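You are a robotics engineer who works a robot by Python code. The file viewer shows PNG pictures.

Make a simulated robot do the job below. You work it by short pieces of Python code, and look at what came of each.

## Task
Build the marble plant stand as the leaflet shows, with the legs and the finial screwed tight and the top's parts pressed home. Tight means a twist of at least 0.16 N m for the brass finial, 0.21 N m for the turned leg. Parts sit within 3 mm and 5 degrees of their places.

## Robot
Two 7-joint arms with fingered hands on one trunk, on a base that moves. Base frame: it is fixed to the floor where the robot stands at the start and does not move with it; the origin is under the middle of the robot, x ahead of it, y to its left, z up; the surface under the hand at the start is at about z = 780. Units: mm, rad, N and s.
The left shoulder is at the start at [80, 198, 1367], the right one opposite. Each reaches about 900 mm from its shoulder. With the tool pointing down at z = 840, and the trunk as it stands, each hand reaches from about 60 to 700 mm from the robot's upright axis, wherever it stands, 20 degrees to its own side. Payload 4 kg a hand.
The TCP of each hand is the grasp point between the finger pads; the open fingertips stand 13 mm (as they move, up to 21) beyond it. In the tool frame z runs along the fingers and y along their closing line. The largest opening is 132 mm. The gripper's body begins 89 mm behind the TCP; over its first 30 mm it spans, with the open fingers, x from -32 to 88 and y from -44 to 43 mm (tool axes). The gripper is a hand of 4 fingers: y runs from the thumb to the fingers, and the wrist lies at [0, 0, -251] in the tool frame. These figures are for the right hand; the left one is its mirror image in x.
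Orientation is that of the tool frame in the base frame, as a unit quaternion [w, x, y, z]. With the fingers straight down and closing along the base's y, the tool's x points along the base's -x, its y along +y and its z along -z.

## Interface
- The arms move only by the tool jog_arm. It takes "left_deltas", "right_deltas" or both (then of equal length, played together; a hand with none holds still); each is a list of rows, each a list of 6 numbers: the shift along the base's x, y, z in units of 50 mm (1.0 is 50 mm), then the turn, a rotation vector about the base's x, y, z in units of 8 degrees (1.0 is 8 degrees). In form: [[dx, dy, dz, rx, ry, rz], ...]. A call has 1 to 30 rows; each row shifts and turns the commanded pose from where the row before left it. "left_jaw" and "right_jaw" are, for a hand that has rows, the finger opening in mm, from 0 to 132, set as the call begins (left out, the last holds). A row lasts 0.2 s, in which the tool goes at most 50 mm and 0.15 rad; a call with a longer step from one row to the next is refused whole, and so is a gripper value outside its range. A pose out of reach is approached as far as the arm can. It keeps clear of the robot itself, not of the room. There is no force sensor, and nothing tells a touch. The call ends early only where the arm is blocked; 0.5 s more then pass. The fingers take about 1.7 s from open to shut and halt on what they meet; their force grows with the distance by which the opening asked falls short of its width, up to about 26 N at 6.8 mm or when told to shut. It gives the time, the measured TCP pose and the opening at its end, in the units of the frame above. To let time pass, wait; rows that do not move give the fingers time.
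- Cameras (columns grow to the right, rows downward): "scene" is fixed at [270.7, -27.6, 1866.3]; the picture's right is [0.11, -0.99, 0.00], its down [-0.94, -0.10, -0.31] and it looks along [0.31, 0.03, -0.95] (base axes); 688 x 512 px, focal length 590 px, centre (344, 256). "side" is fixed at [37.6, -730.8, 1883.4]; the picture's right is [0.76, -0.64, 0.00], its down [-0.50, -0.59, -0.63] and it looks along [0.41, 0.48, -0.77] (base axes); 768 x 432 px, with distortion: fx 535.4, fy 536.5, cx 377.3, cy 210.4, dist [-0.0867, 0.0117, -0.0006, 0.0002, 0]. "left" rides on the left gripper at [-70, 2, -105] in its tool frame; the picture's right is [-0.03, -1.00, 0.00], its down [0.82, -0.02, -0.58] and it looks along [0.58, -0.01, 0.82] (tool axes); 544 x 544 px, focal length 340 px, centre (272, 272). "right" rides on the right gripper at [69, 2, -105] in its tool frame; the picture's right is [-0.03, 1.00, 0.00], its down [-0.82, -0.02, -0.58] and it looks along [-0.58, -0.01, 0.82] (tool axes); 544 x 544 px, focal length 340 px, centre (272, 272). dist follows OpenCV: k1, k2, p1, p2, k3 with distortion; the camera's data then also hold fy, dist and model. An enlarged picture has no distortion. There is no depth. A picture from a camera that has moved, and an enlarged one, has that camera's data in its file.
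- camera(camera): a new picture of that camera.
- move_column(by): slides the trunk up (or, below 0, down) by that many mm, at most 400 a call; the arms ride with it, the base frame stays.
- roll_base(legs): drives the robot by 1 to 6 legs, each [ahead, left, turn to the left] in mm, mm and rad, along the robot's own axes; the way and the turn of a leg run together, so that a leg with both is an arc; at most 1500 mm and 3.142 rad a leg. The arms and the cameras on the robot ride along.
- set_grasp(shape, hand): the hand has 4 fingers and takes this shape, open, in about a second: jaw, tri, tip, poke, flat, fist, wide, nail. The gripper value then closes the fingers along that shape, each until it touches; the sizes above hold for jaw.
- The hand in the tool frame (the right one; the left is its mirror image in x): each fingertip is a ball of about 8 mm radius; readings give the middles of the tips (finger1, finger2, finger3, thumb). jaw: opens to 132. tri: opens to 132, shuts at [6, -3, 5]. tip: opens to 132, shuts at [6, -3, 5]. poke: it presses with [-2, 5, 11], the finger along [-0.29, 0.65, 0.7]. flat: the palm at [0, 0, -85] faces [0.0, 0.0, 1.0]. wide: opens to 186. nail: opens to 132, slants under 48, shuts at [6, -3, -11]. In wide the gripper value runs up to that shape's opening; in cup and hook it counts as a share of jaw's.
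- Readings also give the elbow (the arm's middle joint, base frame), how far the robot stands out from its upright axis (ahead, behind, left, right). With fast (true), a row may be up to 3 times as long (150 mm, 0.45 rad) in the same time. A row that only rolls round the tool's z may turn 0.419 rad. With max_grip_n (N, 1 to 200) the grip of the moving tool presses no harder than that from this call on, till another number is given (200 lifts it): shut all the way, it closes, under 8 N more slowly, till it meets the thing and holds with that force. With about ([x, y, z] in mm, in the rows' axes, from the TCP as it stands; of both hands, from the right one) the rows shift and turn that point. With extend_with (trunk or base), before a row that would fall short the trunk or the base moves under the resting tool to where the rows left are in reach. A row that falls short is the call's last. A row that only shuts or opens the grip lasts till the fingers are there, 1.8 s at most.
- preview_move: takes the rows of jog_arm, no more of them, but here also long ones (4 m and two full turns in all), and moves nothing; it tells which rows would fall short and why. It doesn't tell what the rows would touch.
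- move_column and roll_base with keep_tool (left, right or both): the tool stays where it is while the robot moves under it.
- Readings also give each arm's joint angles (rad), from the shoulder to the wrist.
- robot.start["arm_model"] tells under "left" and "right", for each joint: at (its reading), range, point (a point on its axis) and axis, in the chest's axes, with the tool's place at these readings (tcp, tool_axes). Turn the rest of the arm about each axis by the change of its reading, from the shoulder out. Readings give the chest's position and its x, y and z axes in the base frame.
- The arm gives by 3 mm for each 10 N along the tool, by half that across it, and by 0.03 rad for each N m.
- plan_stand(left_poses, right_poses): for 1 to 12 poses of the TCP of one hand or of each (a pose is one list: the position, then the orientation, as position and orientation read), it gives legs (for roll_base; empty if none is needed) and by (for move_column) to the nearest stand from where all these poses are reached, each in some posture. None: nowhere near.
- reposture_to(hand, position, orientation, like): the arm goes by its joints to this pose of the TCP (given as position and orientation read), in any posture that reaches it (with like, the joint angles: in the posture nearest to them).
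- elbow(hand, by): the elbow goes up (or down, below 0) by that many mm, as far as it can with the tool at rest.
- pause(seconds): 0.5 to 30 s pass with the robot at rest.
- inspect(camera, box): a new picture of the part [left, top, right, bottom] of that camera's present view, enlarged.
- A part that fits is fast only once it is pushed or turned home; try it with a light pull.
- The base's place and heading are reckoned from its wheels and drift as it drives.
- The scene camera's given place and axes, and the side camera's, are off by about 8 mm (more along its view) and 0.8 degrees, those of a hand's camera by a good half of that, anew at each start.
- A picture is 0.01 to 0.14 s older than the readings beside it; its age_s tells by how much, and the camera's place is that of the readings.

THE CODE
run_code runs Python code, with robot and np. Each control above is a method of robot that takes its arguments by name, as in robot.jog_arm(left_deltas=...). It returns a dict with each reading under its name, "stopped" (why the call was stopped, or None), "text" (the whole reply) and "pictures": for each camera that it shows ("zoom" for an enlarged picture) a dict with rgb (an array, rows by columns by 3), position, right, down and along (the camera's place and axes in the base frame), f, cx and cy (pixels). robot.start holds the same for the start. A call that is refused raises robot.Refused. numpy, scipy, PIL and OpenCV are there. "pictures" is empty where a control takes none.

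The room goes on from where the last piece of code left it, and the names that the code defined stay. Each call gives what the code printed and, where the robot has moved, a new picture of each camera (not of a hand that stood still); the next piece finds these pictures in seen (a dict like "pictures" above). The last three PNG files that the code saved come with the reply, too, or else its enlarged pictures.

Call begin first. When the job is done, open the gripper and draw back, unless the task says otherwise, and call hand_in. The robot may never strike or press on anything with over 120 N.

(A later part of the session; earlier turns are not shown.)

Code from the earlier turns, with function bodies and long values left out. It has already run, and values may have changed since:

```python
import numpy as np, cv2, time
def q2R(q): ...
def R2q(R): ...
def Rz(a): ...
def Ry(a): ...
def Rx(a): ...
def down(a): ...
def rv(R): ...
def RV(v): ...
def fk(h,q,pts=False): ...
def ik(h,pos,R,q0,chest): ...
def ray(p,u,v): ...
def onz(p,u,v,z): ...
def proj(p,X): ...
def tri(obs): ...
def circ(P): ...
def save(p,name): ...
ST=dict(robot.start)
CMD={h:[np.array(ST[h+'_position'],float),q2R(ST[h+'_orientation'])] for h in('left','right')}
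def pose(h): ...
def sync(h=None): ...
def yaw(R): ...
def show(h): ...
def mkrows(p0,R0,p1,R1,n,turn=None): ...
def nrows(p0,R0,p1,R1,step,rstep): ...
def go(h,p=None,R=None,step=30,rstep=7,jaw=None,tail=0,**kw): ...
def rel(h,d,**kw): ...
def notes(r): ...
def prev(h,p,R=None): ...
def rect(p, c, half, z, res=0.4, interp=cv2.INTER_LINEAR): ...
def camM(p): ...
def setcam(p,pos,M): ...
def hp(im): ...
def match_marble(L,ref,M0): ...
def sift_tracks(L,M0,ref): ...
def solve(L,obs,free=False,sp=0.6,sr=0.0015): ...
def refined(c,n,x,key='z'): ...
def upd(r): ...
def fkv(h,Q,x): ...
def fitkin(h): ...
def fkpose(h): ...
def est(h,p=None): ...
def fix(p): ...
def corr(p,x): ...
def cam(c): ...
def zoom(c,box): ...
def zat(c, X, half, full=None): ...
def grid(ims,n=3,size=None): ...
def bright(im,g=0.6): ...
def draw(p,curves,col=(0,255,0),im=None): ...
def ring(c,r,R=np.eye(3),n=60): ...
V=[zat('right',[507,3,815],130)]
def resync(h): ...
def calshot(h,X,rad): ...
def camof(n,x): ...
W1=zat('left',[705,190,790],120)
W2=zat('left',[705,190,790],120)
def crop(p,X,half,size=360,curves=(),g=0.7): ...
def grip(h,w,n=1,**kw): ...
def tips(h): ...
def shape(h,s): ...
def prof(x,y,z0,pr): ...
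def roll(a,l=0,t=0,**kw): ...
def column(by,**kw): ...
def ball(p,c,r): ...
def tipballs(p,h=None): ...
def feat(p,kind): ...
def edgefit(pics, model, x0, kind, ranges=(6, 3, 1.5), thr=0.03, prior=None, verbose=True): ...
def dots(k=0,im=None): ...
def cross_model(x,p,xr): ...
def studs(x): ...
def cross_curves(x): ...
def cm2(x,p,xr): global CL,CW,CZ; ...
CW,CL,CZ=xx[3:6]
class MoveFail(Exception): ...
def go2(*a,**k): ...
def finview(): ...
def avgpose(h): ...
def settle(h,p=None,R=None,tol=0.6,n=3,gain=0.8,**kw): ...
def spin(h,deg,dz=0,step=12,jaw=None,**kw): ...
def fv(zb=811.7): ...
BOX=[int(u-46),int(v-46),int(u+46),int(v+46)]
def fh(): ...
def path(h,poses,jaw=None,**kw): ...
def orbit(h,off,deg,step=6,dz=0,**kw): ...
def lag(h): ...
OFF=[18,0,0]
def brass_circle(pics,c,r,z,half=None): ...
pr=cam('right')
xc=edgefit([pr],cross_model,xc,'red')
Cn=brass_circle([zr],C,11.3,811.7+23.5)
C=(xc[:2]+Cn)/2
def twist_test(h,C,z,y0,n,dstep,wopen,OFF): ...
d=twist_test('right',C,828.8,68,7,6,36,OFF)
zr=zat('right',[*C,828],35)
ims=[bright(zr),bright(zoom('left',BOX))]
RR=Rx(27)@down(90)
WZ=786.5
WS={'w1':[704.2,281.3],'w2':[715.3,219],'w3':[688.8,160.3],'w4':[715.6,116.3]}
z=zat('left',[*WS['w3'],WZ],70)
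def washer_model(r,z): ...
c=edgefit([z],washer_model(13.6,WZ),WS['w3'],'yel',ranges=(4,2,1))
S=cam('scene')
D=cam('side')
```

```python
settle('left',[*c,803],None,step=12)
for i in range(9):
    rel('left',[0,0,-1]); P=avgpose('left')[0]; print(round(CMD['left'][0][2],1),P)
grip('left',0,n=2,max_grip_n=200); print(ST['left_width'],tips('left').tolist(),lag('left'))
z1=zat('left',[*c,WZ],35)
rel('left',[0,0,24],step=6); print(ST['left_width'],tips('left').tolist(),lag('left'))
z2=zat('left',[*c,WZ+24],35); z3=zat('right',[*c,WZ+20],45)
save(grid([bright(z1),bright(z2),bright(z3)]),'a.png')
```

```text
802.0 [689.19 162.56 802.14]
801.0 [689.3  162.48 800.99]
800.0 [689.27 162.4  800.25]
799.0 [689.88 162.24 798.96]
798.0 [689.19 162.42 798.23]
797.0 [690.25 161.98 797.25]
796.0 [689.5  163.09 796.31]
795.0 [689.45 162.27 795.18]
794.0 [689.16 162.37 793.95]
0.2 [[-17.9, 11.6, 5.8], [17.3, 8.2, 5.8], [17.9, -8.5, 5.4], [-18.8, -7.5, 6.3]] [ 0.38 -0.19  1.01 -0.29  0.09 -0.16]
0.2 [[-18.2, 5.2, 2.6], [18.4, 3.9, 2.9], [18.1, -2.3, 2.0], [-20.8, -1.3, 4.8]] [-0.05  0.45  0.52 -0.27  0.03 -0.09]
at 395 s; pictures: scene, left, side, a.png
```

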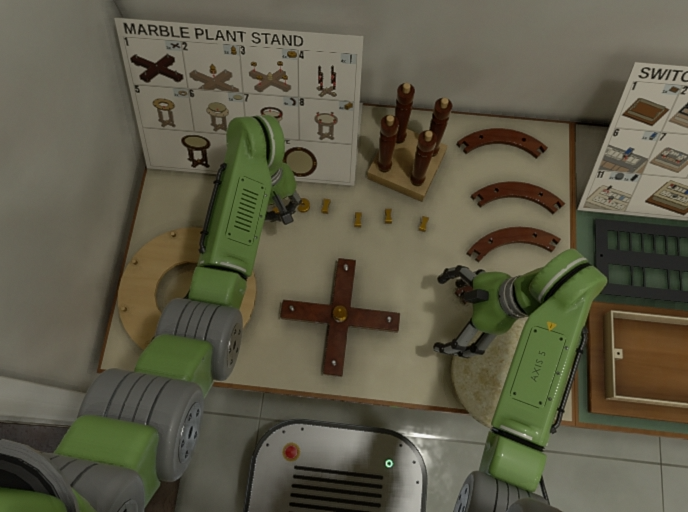

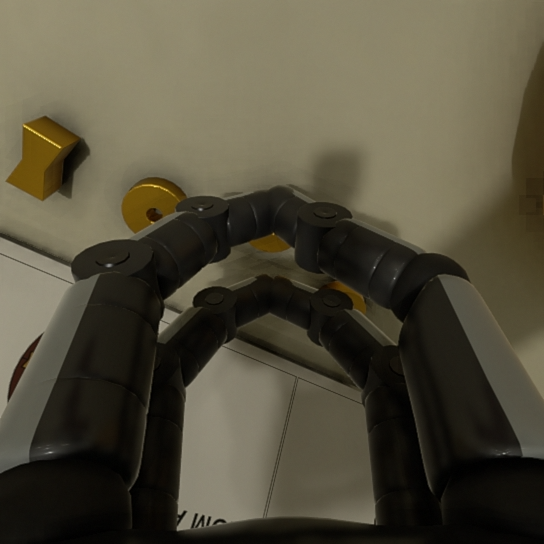

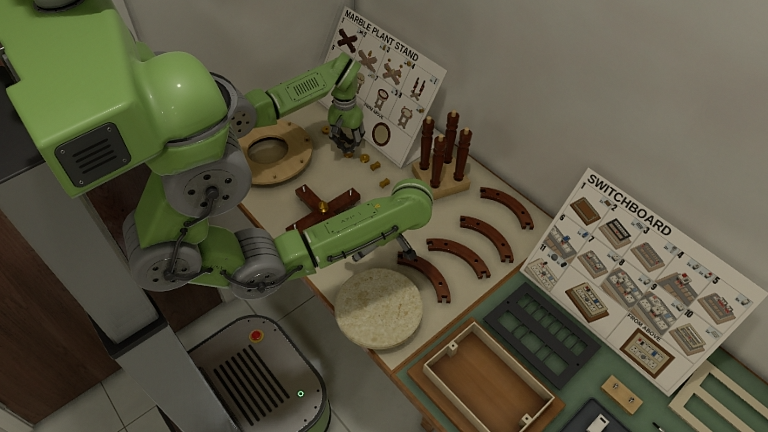

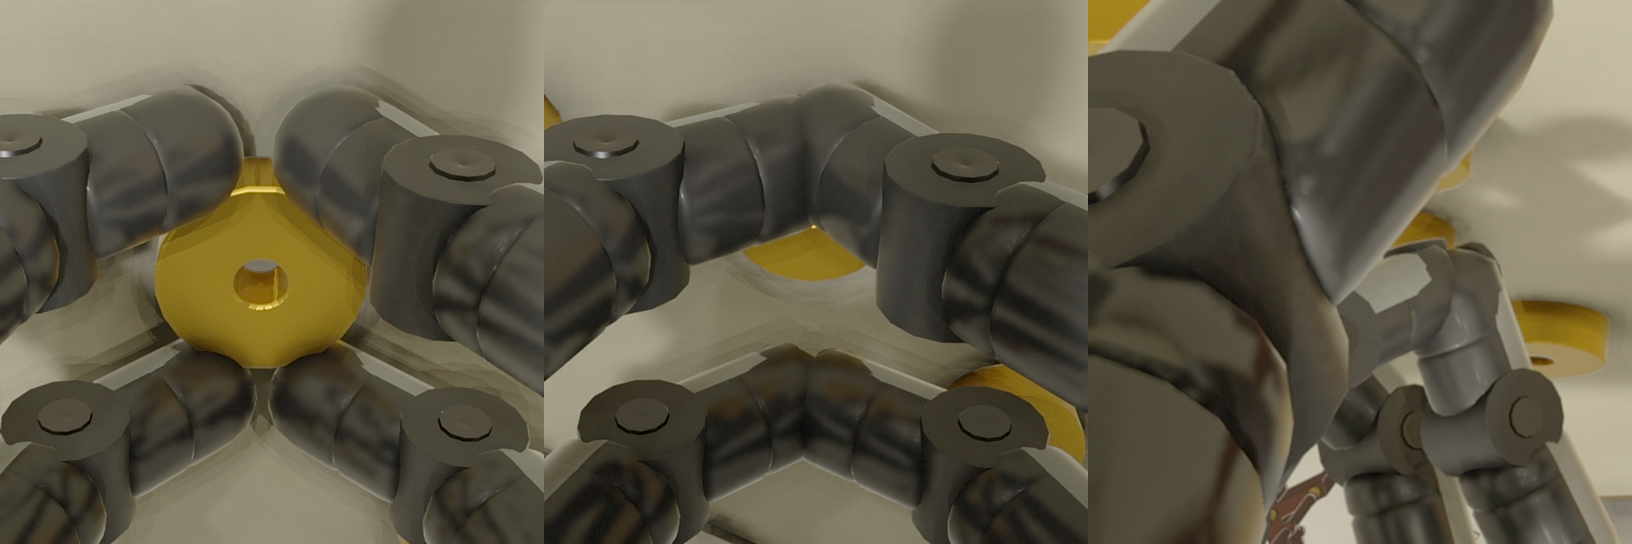

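```python
rel('left',[0,0,50]); shape('left','nail'); grip('left',40); grip('left',38); print(ST['left_width'],tips('left').tolist())
OFL=np.array([-18.,0,0]); R0=down(212)
settle('left',np.r_[c,830]-R0@OFL,R0)
z=zat('left',[*c,WZ],50); c=edgefit([z],washer_model(13.6,WZ),c,'yel',ranges=(4,2,1)); i0=dots()
settle('left',np.r_[c,790]-R0@OFL,R0,step=12)
def probe(h,n,dz=-1.,thr=1.2,verbose=True):
    L=[]
    for i in range(n):
        rel(h,[0,0,dz]); L.append(lag(h)[2])
        if len(L)>=2 and L[-1]>thr and L[-2]>thr*.4: break
    if verbose: print('probe cmd z %.1f'%CMD[h][0][2],np.round(L,1))
    return L
probe('left',16); print(tips('left').tolist())
z1=zat('left',[*c,WZ],40); save(grid([i0,bright(z1)]),'a.png')
```

```text
37.4 [[-17.8, 26.8, -10.7], [17.6, 26.9, -11.6], [17.9, -26.0, -10.8], [-17.8, -27.4, -10.5]]
fit [691.5  163.76] n [48] of 48 med 0.14 inl 0.67
probe cmd z 785.0 [0.7 0.8 0.1 1.1 1.3]
[[-17.8, 26.8, -10.7], [17.6, 26.9, -11.6], [17.9, -26.0, -10.8], [-17.8, -27.4, -10.5]]
at 406 s; pictures: scene, left, side, a.png
```

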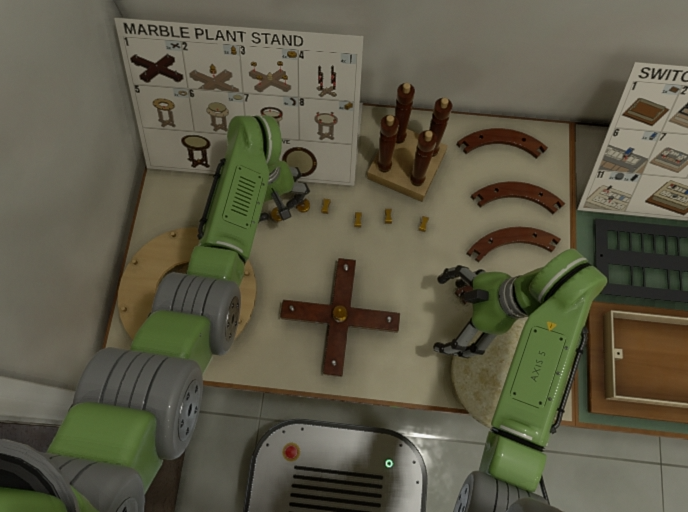

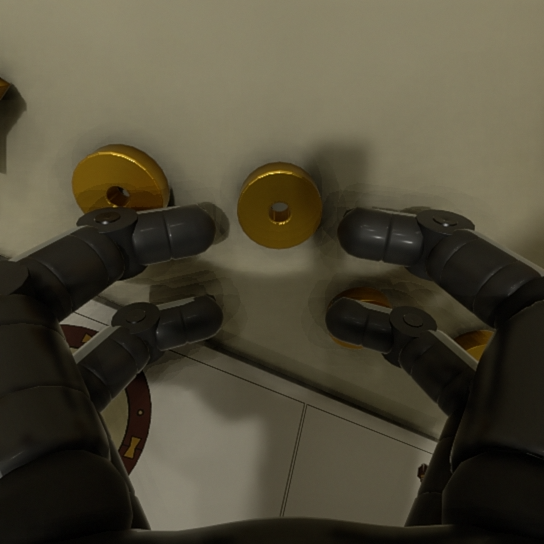

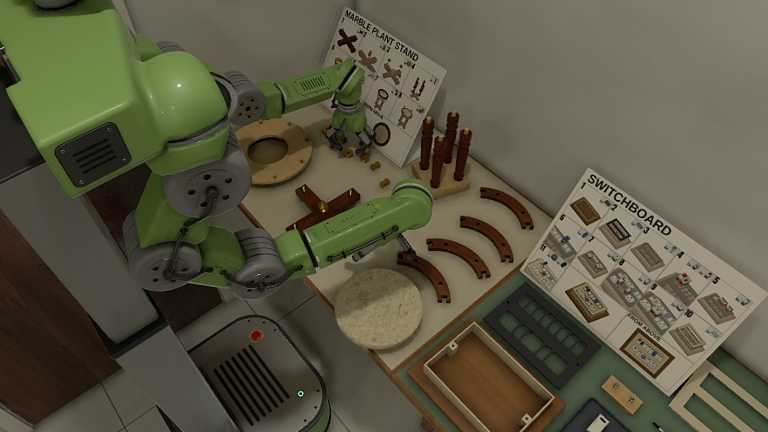

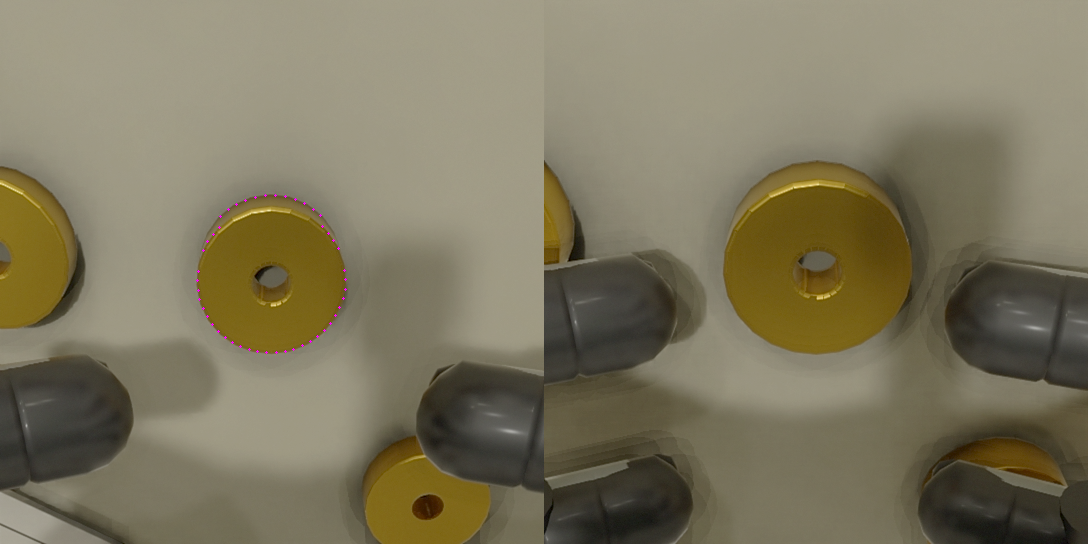

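```python
rel('left',[0,0,50],step=15)
sh=np.array([0.4,1.8])
OB={'w1':([704.2,281.3]+sh,13.7,8),'w2':([715.3,219]+sh,13.7,8),'w3':(c.copy(),13.7,8),'w4':([715.6,116.3]+sh,13.7,8),'k1':(np.array([718,71.]),15,15),'ring':(np.array([512,304.]),130,30)}
def clear(c,yaw_,off,skip,op=38):
    R=down(yaw_); P=np.r_[c,0]-R@off; best=1e9
    for k,(o,r,hh) in OB.items():
        if k==skip: continue
        ext=op/2+8+min(hh/np.tan(np.radians(27)),45)
        pts=np.array([(P+R@[x,y,0])[:2] for x in(-18,18) for y in np.linspace(-ext,ext,25)])
        best=min(best,np.linalg.norm(pts-o,axis=1).min()-r-9)
    pts=np.array([(P+R@[x,y,0])[:2] for x in(-18,18) for y in(-55,55)])
    return min(best,775-9-pts[:,0].max())
for k in('w3','w4','w2','w1'):
    print(k,[(y,round(clear(OB[k][0],y,OFL,k))) for y in range(-40,260,15)])
    OB2=OB.pop(k); OB[k+'_']=(OB2[0]+1000,1,1); WS[k]=OB2[0]
```

```text
w3 [(-40, 2), (-25, -3), (-10, 0), (5, -2), (20, -11), (35, -12), (50, -5), (65, -18), (80, -18), (95, -11), (110, -7), (125, -7), (140, -10), (155, -17), (170, -18), (185, -9), (200, -16), (215, -12), (230, -3), (245, 3)]
w4 [(-40, 8), (-25, -2), (-10, -14), (5, -22), (20, -10), (35, -13), (50, -22), (65, -18), (80, -14), (95, -13), (110, -15), (125, -20), (140, -19), (155, -10), (170, -14), (185, -22), (200, -10), (215, -11), (230, -15), (245, -15)]
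w2 [(-40, -10), (-25, -14), (-10, -1), (5, -2), (20, 0), (35, 1), (50, 2), (65, 0), (80, -4), (95, -8), (110, -14), (125, -15), (140, -13), (155, -6), (170, 5), (185, -2), (200, -2), (215, -11), (230, -15), (245, -15)]
w1 [(-40, -9), (-25, 8), (-10, 18), (5, 15), (20, -1), (35, -16), (50, -25), (65, -25), (80, -17), (95, -15), (110, -6), (125, -4), (140, -2), (155, 6), (170, 16), (185, 21), (200, 9), (215, 0), (230, -4), (245, -11)]
at 408 s; pictures: scene, left, side
```

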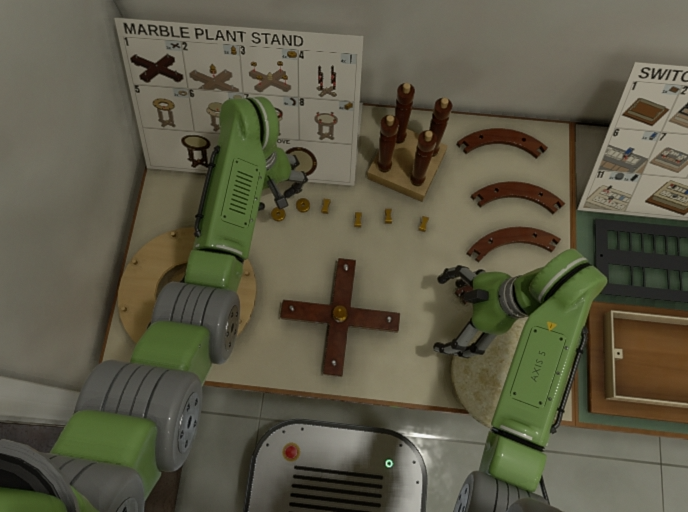

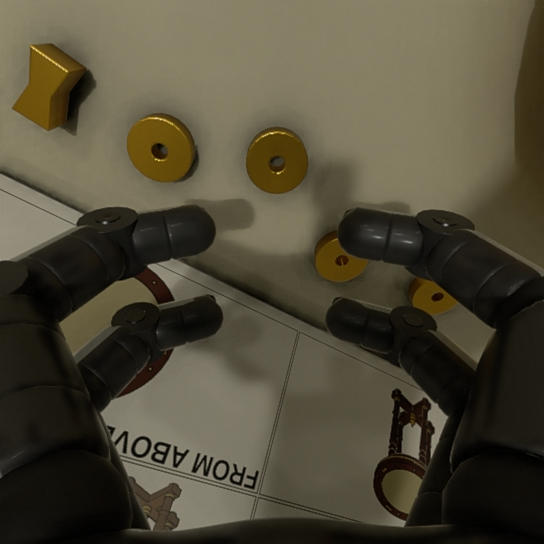

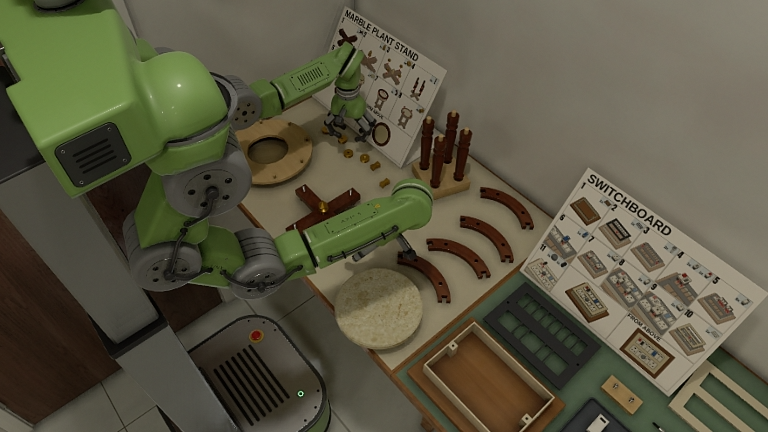

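```python
def probe(h,n,dz=-1.,thr=1.5,verbose=True,base=None):
    L=[]
    for i in range(n):
        rel(h,[0,0,dz]); L.append(lag(h)[2])
        b=0 if base is None else base
        if len(L)>=2 and L[-1]-b>thr and L[-2]-b>thr*.4: break
    if verbose: print('probe cmd z %.1f'%CMD[h][0][2],np.round(L,1))
    return L
def wash_approach(k,y):
    R0=down(y); c=WS[k]
    go('left',np.r_[c,850]-R0@OFL,R0); settle('left',np.r_[c,815]-R0@OFL,R0)
    z=zat('left',[*c,WZ],45); c=edgefit([z],washer_model(13.6,WZ),c,'yel',ranges=(5,2,1)); WS[k]=c
    settle('left',np.r_[c,790]-R0@OFL,R0,step=12); return c
c=wash_approach('w1',182)
probe('left',17,thr=1.8); print(tips('left').tolist())
z1=zat('left',[*c,WZ],40); save(grid([bright(z1)]),'a.png')
```

```text
fit [704.18 283.09] n [48] of 48 med 0.30 inl 0.56
probe cmd z 774.0 [ 1.   0.  -0.4  0.1  0.   0.6 -0.5  0.2 -0.5  0.4  0.2 -0.3  0.5  1.4  1.4  3.3]
[[-17.8, 26.8, -10.7], [17.6, 26.9, -11.6], [17.9, -26.0, -10.8], [-18.6, -27.3, -10.6]]
at 423 s; pictures: scene, left, side, a.png
```

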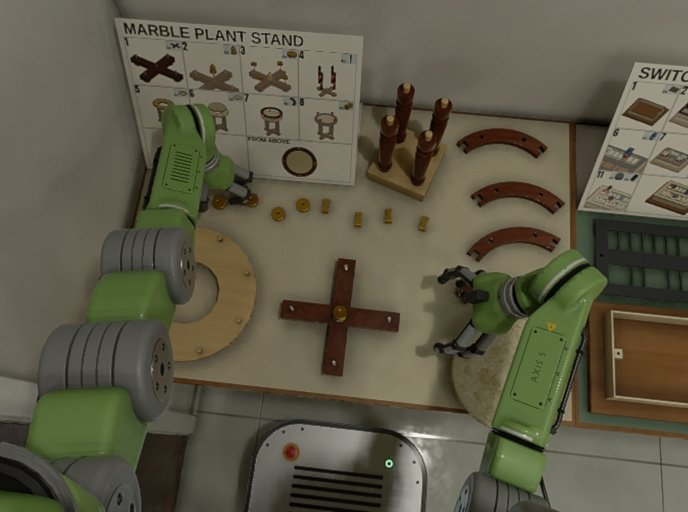

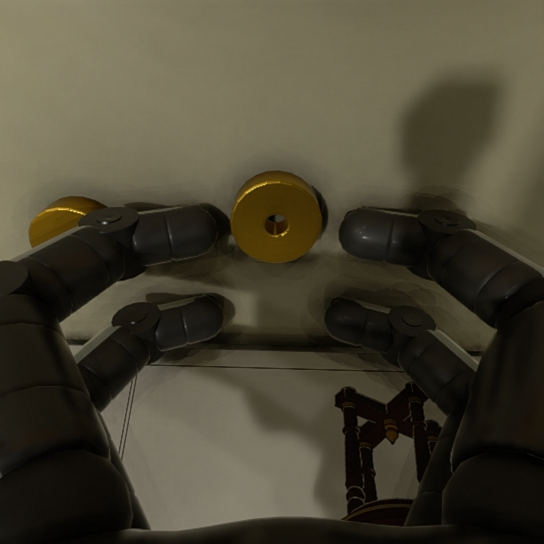

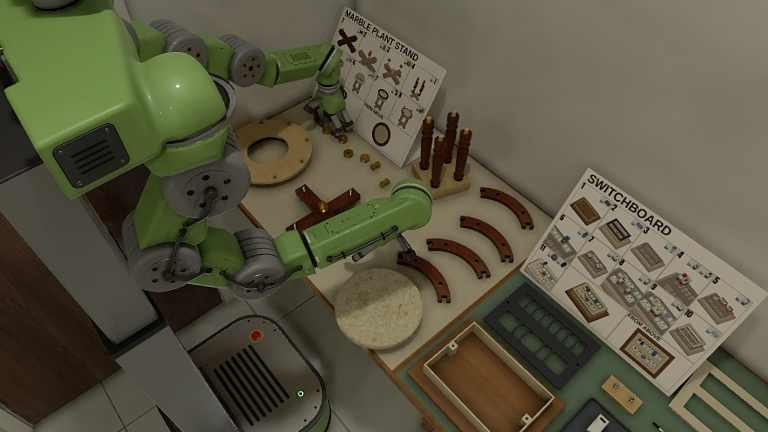

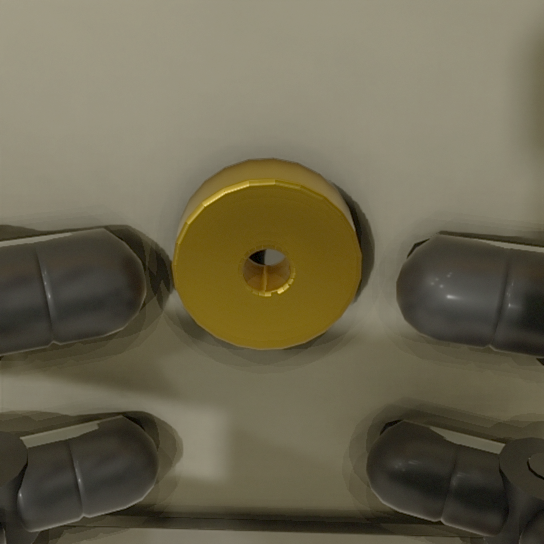

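```python
def intool(p,X): return p['R'].T@(np.array(X)-p['P'])
c=edgefit([z1],washer_model(13.6,WZ),c,'yel',ranges=(3,1.5,1)); t=intool(z1,[*c,WZ]); print(t)
rel('left',[0,0,5]); d=CMD['left'][1]@np.r_[t[0]+18,t[1],0]; rel('left',[d[0],d[1],0]); rel('left',[0,0,-3])
z1=zat('left',[*c,WZ],40); c=edgefit([z1],washer_model(13.6,WZ),c,'yel',ranges=(3,1.5,1)); print(intool(z1,[*c,WZ]),lag('left'))
grip('left',0,n=2,max_grip_n=5); print(ST['left_width'],tips('left').tolist(),lag('left'))
z2=zat('left',[*c,WZ],40)
rel('left',[0,0,24],step=8); print(ST['left_width'],tips('left').tolist(),lag('left'))
z3=zat('left',[*c,WZ+24],40)
save(grid([draw(z1,tipballs(z1),im=bright(z1)),bright(z2),bright(z3)]),'a.png')
```

```text
fit [704.31 282.24] n [47] of 48 med 0.37 inl 0.62
[-19.09   0.66  -9.24]
fit [704.03 283.08] n [48] of 48 med 0.42 inl 0.58
[-17.16   0.99  -8.39] [ 0.05  1.74  2.15  0.08 -0.15  0.26]
21.0 [[-18.4, 18.9, -10.0], [17.7, 14.0, -11.9], [17.8, -13.7, -11.7], [-18.0, -22.4, -11.2]] [-0.37  0.24  0.04  0.06  0.08  0.14]
6.2 [[-17.7, 15.5, -11.9], [18.0, 6.8, -10.7], [17.9, -6.3, -9.5], [-17.8, -13.1, -10.8]] [-1.54  0.49 -0.08 -0.06 -0.    0.19]
at 428 s; pictures: scene, left, side, a.png
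```

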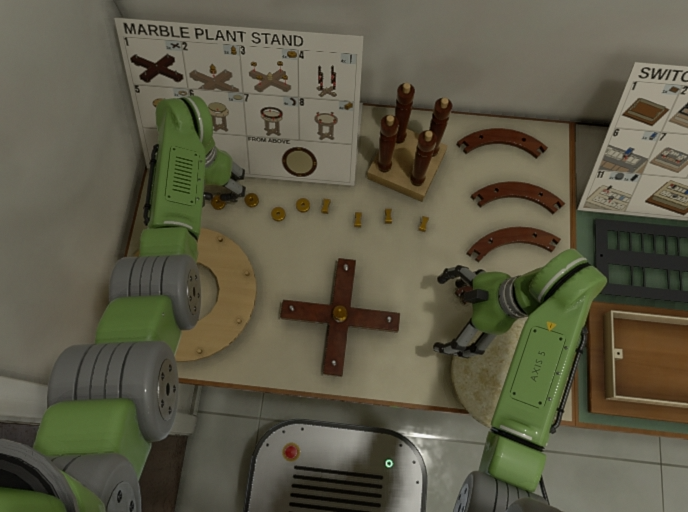

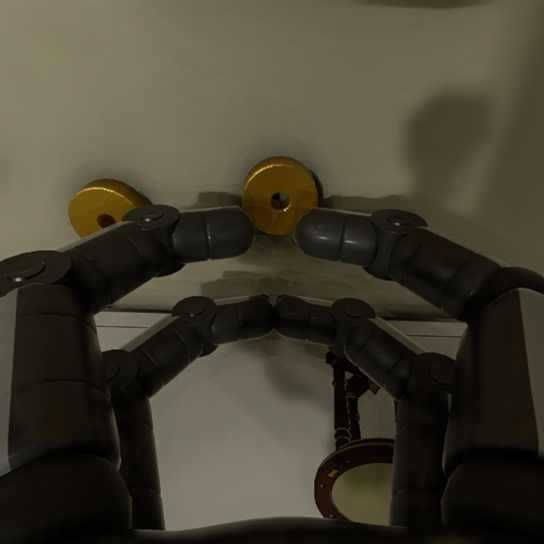

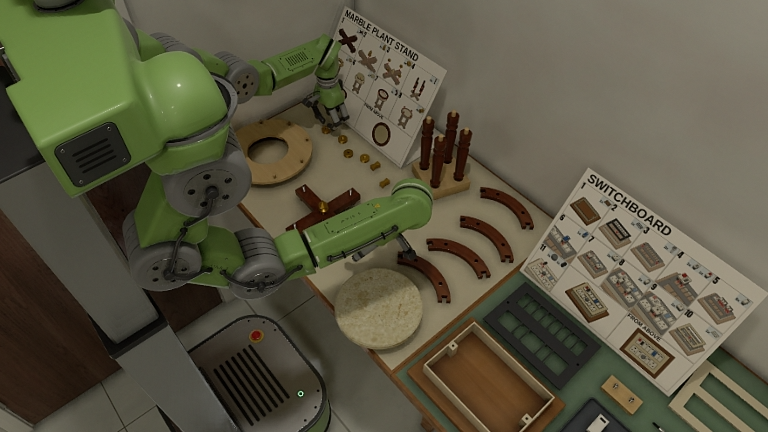

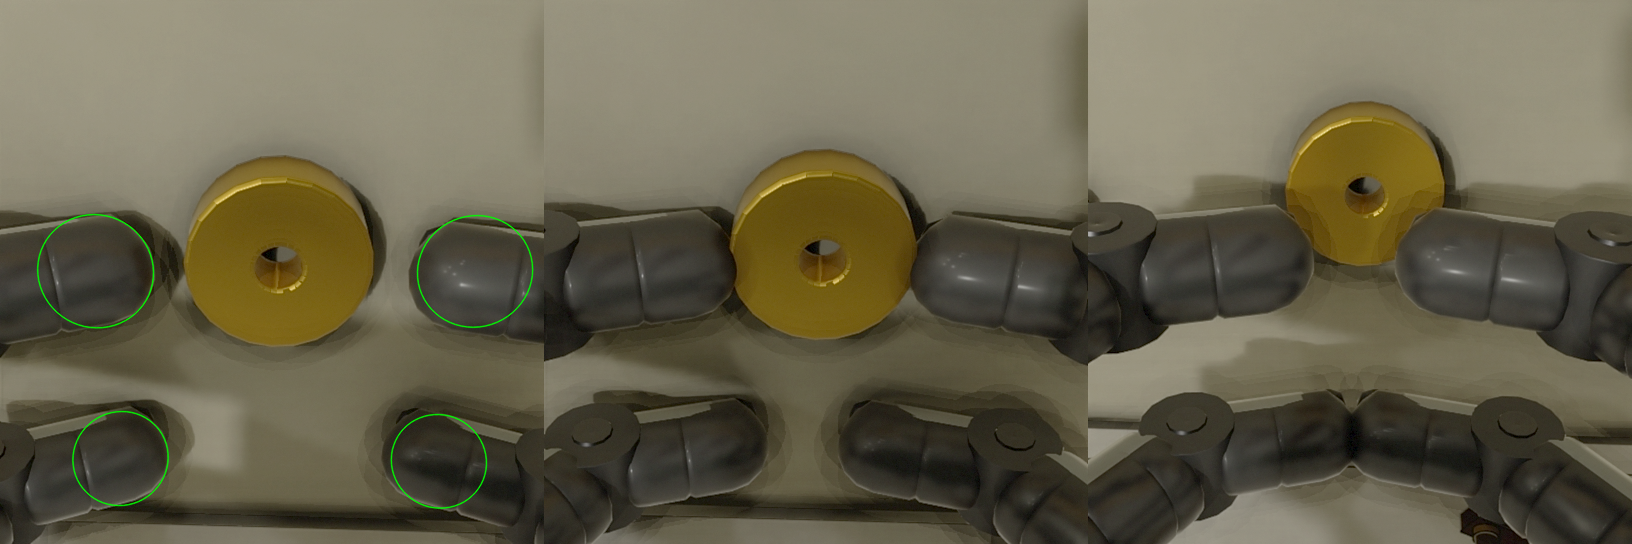

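```python
def wm(x,p,xr):
    a=np.linspace(0,2*np.pi,48,endpoint=False); N=np.c_[np.cos(a),np.sin(a),0*a]; Tn=np.c_[-np.sin(a),np.cos(a),0*a]
    vis=((p['position']-np.r_[xr[:2],xr[3]]-xr[2]*N)*N).sum(1)>0
    X=np.r_[x[:2],x[3]]+x[2]*N; X[vis,2]=x[3]-x[4]; return X,N,Tn
edgefit([W1,W2,V[0],V[1]],wm,[715.5,116.3,13.6,786.2,7.5],'yel',ranges=(3,1.5,1))
edgefit([z1,z3],wm,[*c,13.6,786.2,7.5],'yel',ranges=(3,1.5,1))
grip('left',38,n=2,max_grip_n=200); print(ST['left_width'],tips('left').tolist())
def wash_center(c):
    z1=zat('left',[*c,WZ],40); c=edgefit([z1],washer_model(13.8,WZ),c,'yel',ranges=(3,1.5,1),verbose=False); t=intool(z1,[*c,WZ]); print('in tool',t); return c,t
settle('left',np.r_[c,783]-CMD['left'][1]@OFL,None,step=10)
c,t=wash_center(c); d=CMD['left'][1]@np.r_[t[0]+18,t[1],0]; rel('left',[d[0],d[1],0])
rel('left',[0,0,-8.5],step=4); c,t=wash_center(c); print(lag('left'))
grip('left',0,n=8,max_grip_n=5); print(ST['left_width'],tips('left').tolist(),lag('left'))
z2=zat('left',[*c,WZ],40); save(bright(z2),'a.png')
```

```text
fit [715.12 116.49  12.93 787.13   8.79] n [48, 48, 48, 48] of 48 med 0.21 inl 0.72
fit [697.73 282.87  12.35 797.22   6.44] n [48, 44] of 48 med 0.17 inl 0.83
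37.8 [[-18.5, 27.3, -11.0], [18.3, 27.2, -11.2], [18.3, -26.8, -10.5], [-17.7, -27.7, -10.9]]
in tool [-18.5   -1.55  -3.19]
in tool [-20.39  -0.67 -10.66]
[ 1.85 -0.25  1.47  0.03 -0.36 -0.25]
12.1 [[-17.8, 17.6, -11.6], [17.6, 6.3, -12.1], [18.1, -6.5, -12.0], [-18.2, -18.8, -11.0]] [ 1.74 -0.37  0.89  0.   -0.26 -0.26]
at 435 s; pictures: scene, left, side, a.png
```

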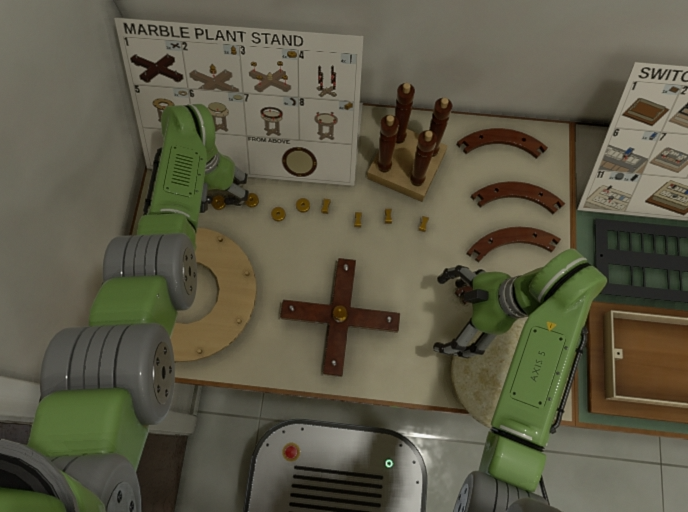

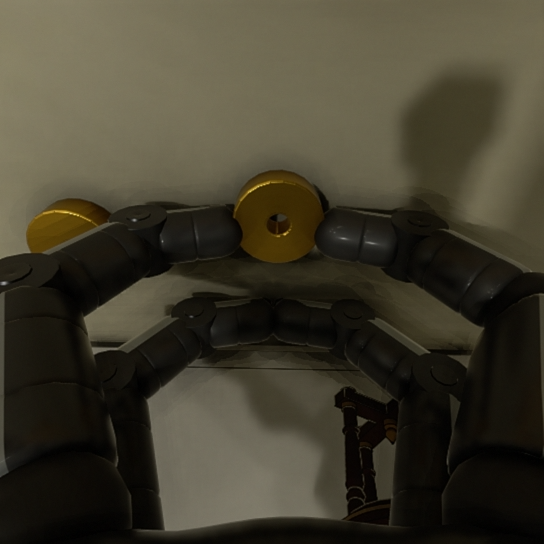

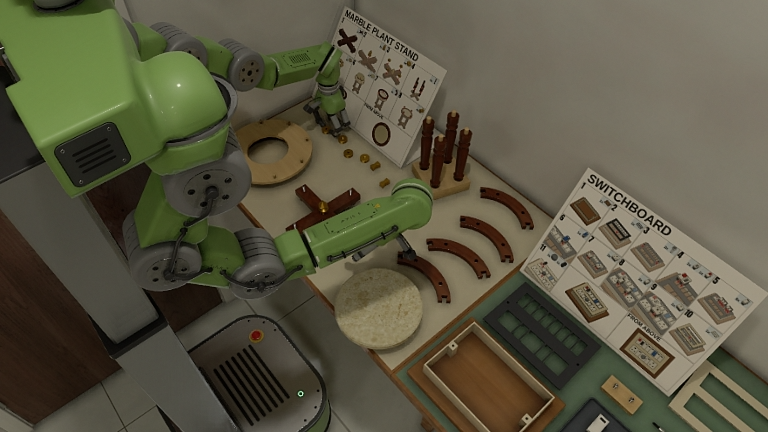

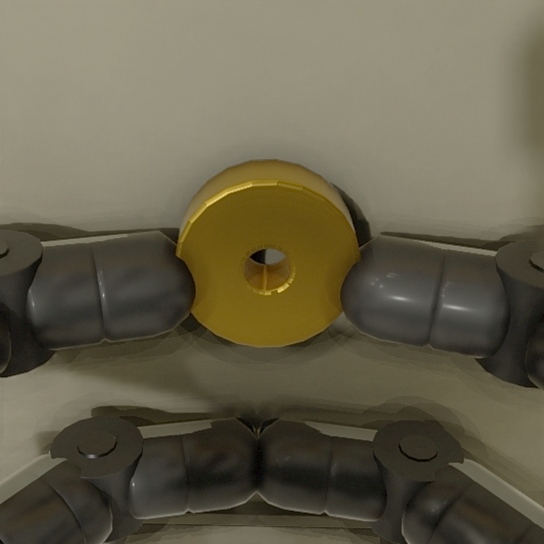

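```python
rel('left',[0,0,32],step=8); print(ST['left_width'],tips('left').tolist(),lag('left'))
z3=zat('left',[*c,WZ+30],40); sd_=zat('side',[*c,WZ+30],60)
save(grid([bright(z3),crop(sd_,[*c,WZ+25],45,544)]),'a.png')
```

```text
10.8 [[-17.7, 19.3, -11.4], [18.3, 5.4, -11.4], [18.1, -6.5, -12.0], [-18.2, -18.8, -11.0]] [-0.1  -0.51  1.09  0.06 -0.39 -0.3 ]
at 436 s; pictures: scene, left, side, a.png
```

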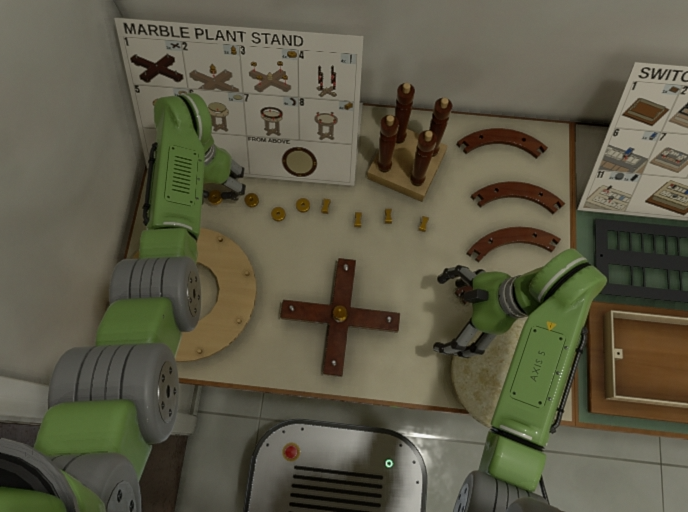

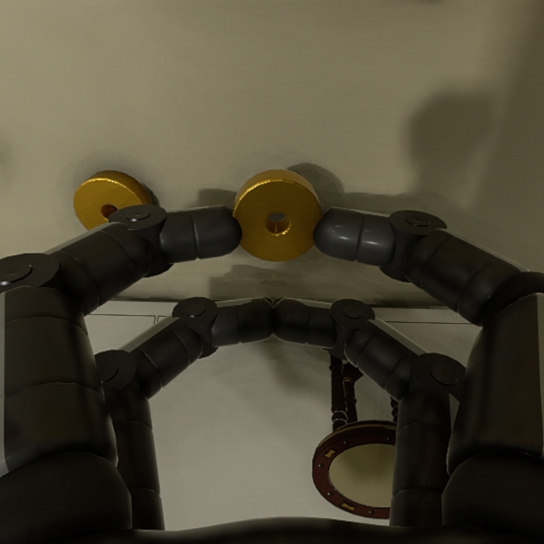

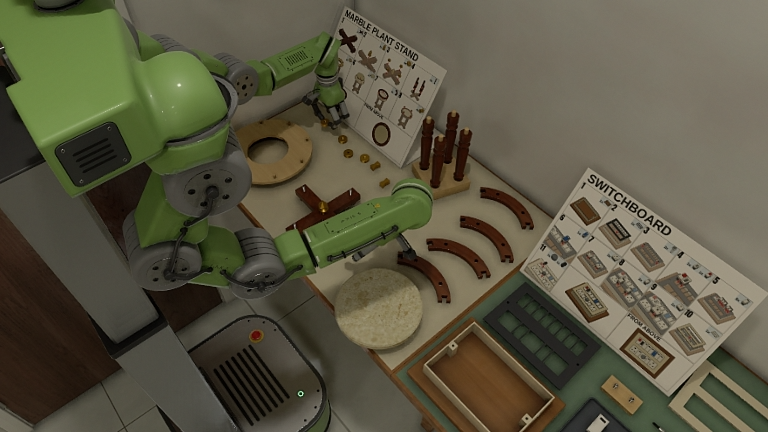

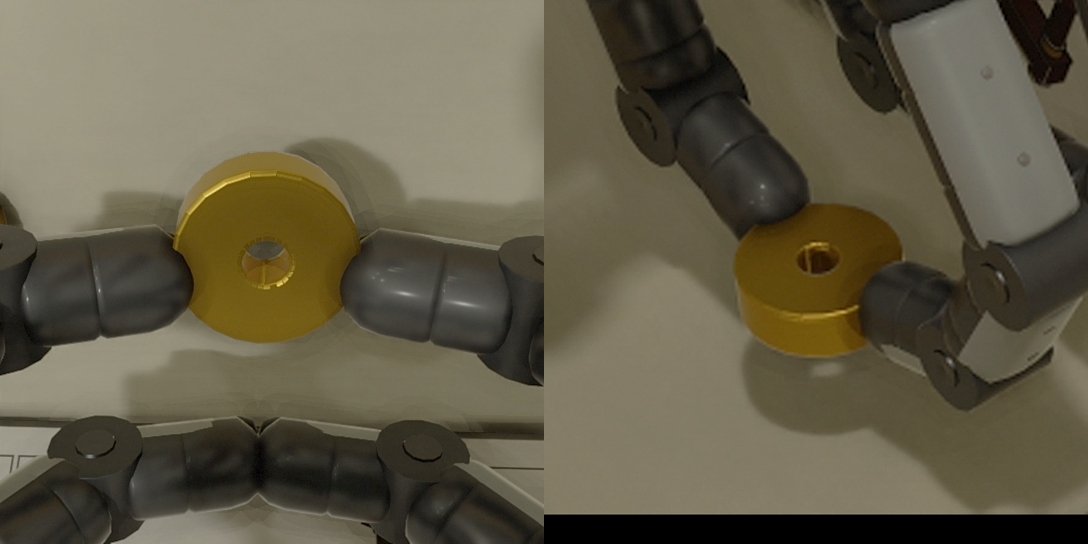

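```python
lib=r'''
def stud_model(z0,z1,r=2.9):
    def m(x,p,xr):
        d=np.r_[xr[:2],0]-p['position']; d[2]=0; d/=np.linalg.norm(d); s=np.array([-d[1],d[0],0]); zs=np.linspace(z0,z1,8)
        X=[np.r_[x[:2],z]+k*r*s for k in(-1,1) for z in zs]; N=[k*s for k in(-1,1) for z in zs]; T=[[0,0,1.]]*16
        for a in np.linspace(-1.2,1.2,9):
            n=np.cos(a)*d+np.sin(a)*s; X.append(np.r_[x[:2],z1+1.2]+2.3*n); N.append(n); T.append([-n[1],n[0],0])
        return np.array(X),np.array(N),np.array(T)
    return m
_feat=feat
def feat(p,kind):
    if kind[0]=='-': return -_feat(p,kind[1:])
    return _feat(p,kind)
'''
open('lib16.py','w').write(lib); exec(lib)
def held_washer(p,t0):
    X=p['P']+p['R']@t0; c=edgefit([p],washer_model(13.7,X[2]),X[:2],'yel',ranges=(3,1.5,.8)); return intool(p,[*c,X[2]])
tw=held_washer(z3,np.array([-19,0,-9.9])); print(tw)
rel('left',[0,0,60],step=20); go('right',[500,-200,900],RR,jaw=132)
s=studs(xc)['x+']; R0=down(180)
go('left',np.r_[s[:2],885]-R0@tw,R0); settle('left',np.r_[s[:2],868]-R0@tw,R0)
p=cam('left'); xc=edgefit([p],cross_model,xc,'red'); s=studs(xc)['x+']
z=zat('left',np.r_[s[:2],845],40,p); tw=held_washer(z,tw); i0=dots(); s2=edgefit([z],stud_model(814,826.4),s[:2],'-red',ranges=(3,1.5,.8)); print(tw,s,s2)
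save(grid([draw(p,cross_curves(xc),im=bright(p)),draw(z,[ring([*s2,827.6],2.3),ring(z['P']+z['R']@tw,3.5)],im=dots(im=i0))]),'a.png')
```

```text
fit [701.3  283.87] n [38] of 48 med 0.12 inl 0.97
[-20.01   0.26  -9.91]
fit [502.12  17.19  -0.32] n [28] of 120 med 0.12 inl 1.00
fit [584.31  15.24] n [38] of 48 med 0.08 inl 0.89
numpy/_core/fromnumeric.py:3860: RuntimeWarning: Mean of empty slice.
  return _methods._mean(a, axis=axis, dtype=dtype,
numpy/_core/_methods.py:144: RuntimeWarning: invalid value encountered in scalar divide
  ret = ret.dtype.type(ret / rcount)
fit [342.93 -18.02] n [0] of 25 med nan inl nan
[-19.94   0.23  -9.91] [589.22  16.7    0.  ] [342.93 -18.02]
at 443 s; pictures: scene, right, left, side, a.png
```

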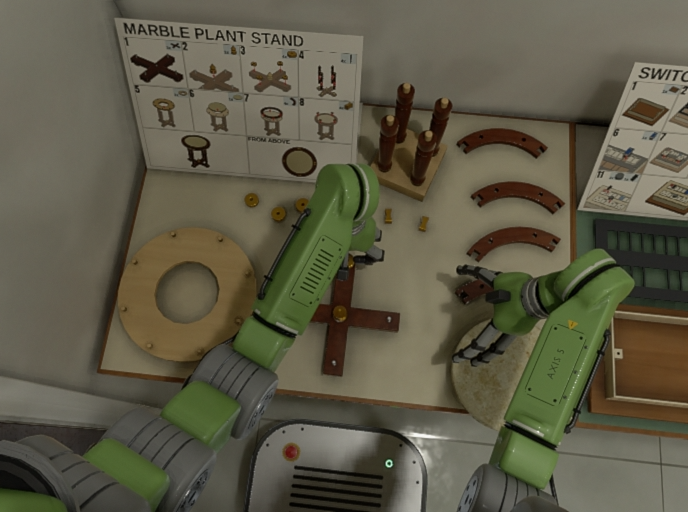

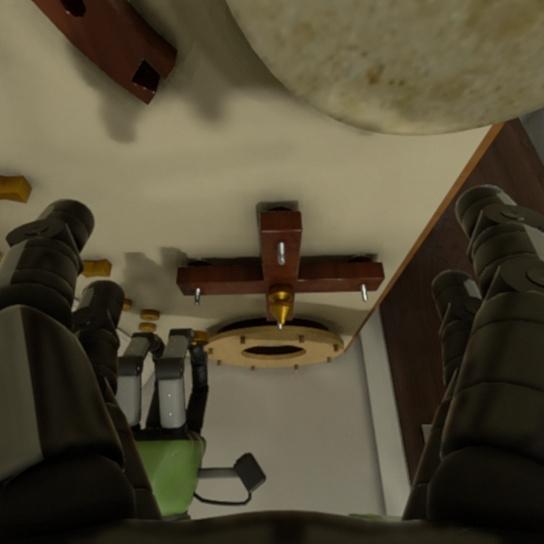

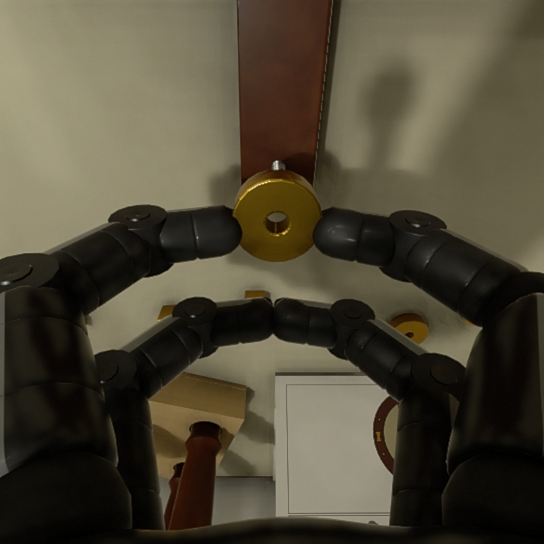

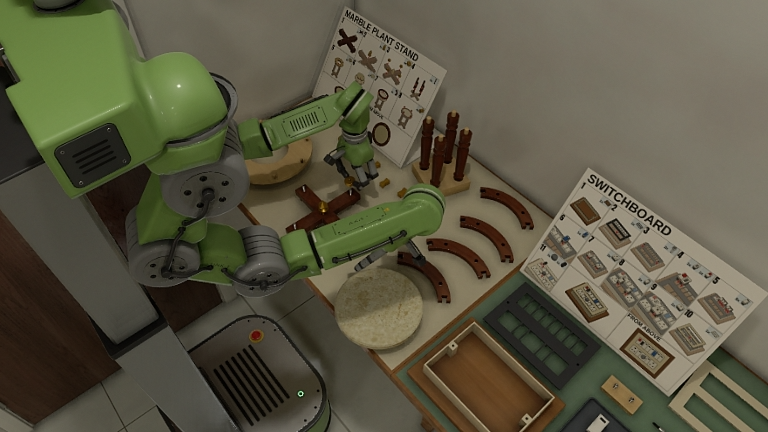

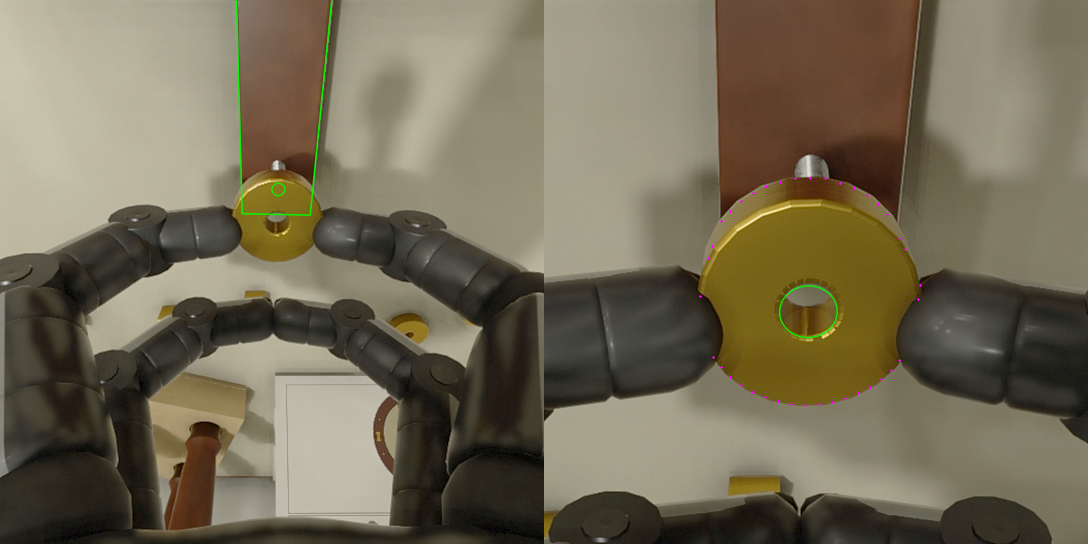

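```python
xc=np.array([497.1,17.5,-1.4]); s=studs(xc)['x+'][:2]
def find_stud(h,s,half=25):
    z=zat(h,np.r_[s,820],half); s2=edgefit([z],stud_model(814,826.4),s,'-red',ranges=(3,1.5,.8),prior=[5,5]); return s2,draw(z,[ring([*s2,827.6],2.3),ring([*s2,CZ],3)],im=dots())
rel('left',[22,0,0]); s2,i0=find_stud('left',s)
sr,i1=find_stud('right',s)
settle('left',np.r_[s2,831.5+8]-R0@tw,R0,step=10)
def align_views(s,X,cams=('right','side')):
    o=[]
    for c_ in cams:
        z=zat(c_,np.r_[s,828],30); q=crop(z,np.r_[s,828],24,440)
        o.append(draw(q,[ring(X,13.7),ring(X-[0,0,8],13.7),ring([*s,827.6],2.3),ring([*s,CZ],3)]))
    return o
P,R=avgpose('left'); X=P+R@tw; print(s2,sr,X)
save(grid([cv2.resize(i0,(440,440)),cv2.resize(i1,(440,440))]+align_views(s2,X),2),'a.png')
```

```text
fit [588.05  17.36] n [25] of 25 med 0.16 inl 0.96
fit [582.71  14.17] n [8] of 25 med 0.05 inl 1.00
[588.05  17.36] [582.71  14.17] [588.97  17.79 839.63]
at 446 s; pictures: scene, left, side, a.png
```

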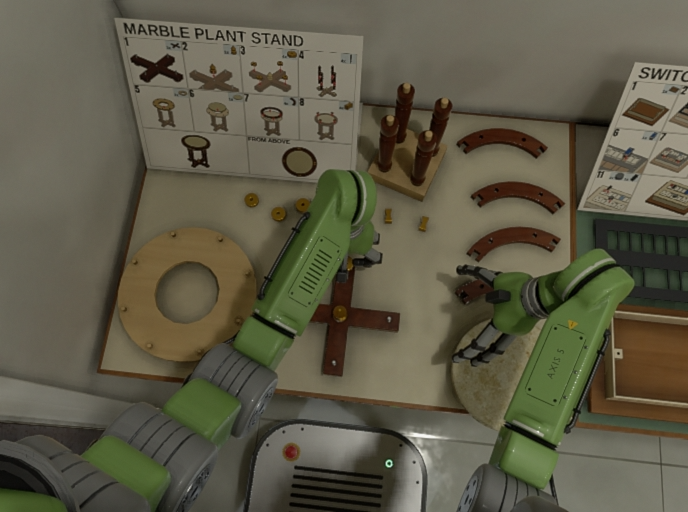

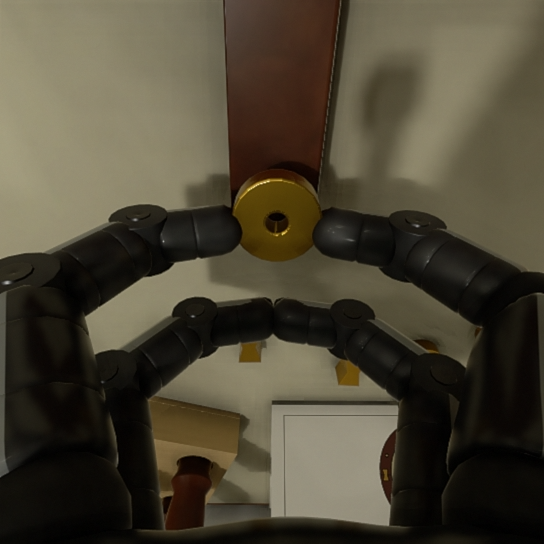

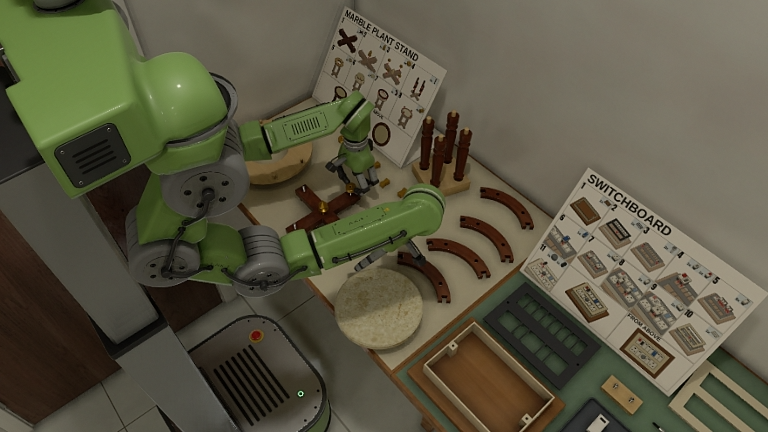

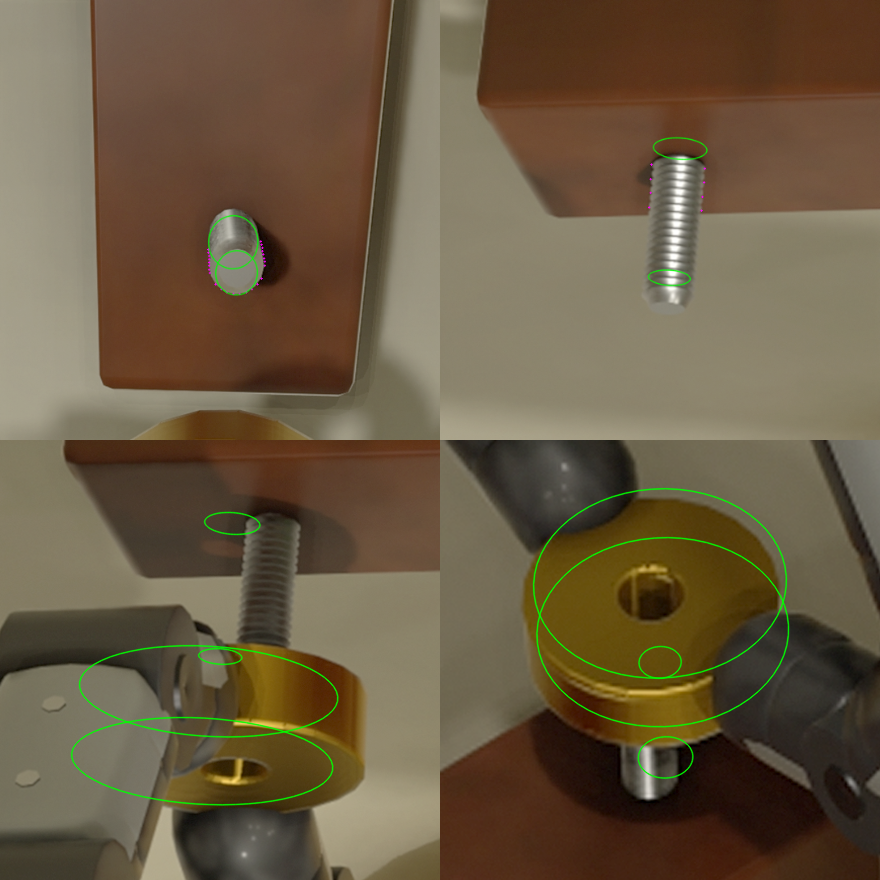

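```python
SZ=829.5
rel('left',[-1.9,-0.6,1]); print(lag('left'))
ims=[]
for i in range(4):
    rel('left',[0,0,-3],step=1.5); print(CMD['left'][0][2],lag('left'),ST['left_width'])
    if i in(1,3): ims+=[bright(zat('left',np.r_[s2,830],25)),bright(crop(zat('right',np.r_[sr,826],30),np.r_[sr,826],24,544))]
save(grid(ims,4,400),'a.png')
```

```text
[ 0.32  0.02  0.25 -0.25  0.09  0.05]
827.5926828609007 [ 0.33  1.07 -0.1  -0.17  0.08  0.11] 10.8
824.5926828609007 [ 0.22  1.14  0.17 -0.22  0.08  0.05] 10.8
821.5926828609007 [-0.6   0.45  0.99 -0.18  0.1   0.12] 10.8
818.5926828609007 [ 0.25  0.05  0.26 -0.22  0.12  0.09] 10.7
at 449 s; pictures: scene, left, side, a.png
```

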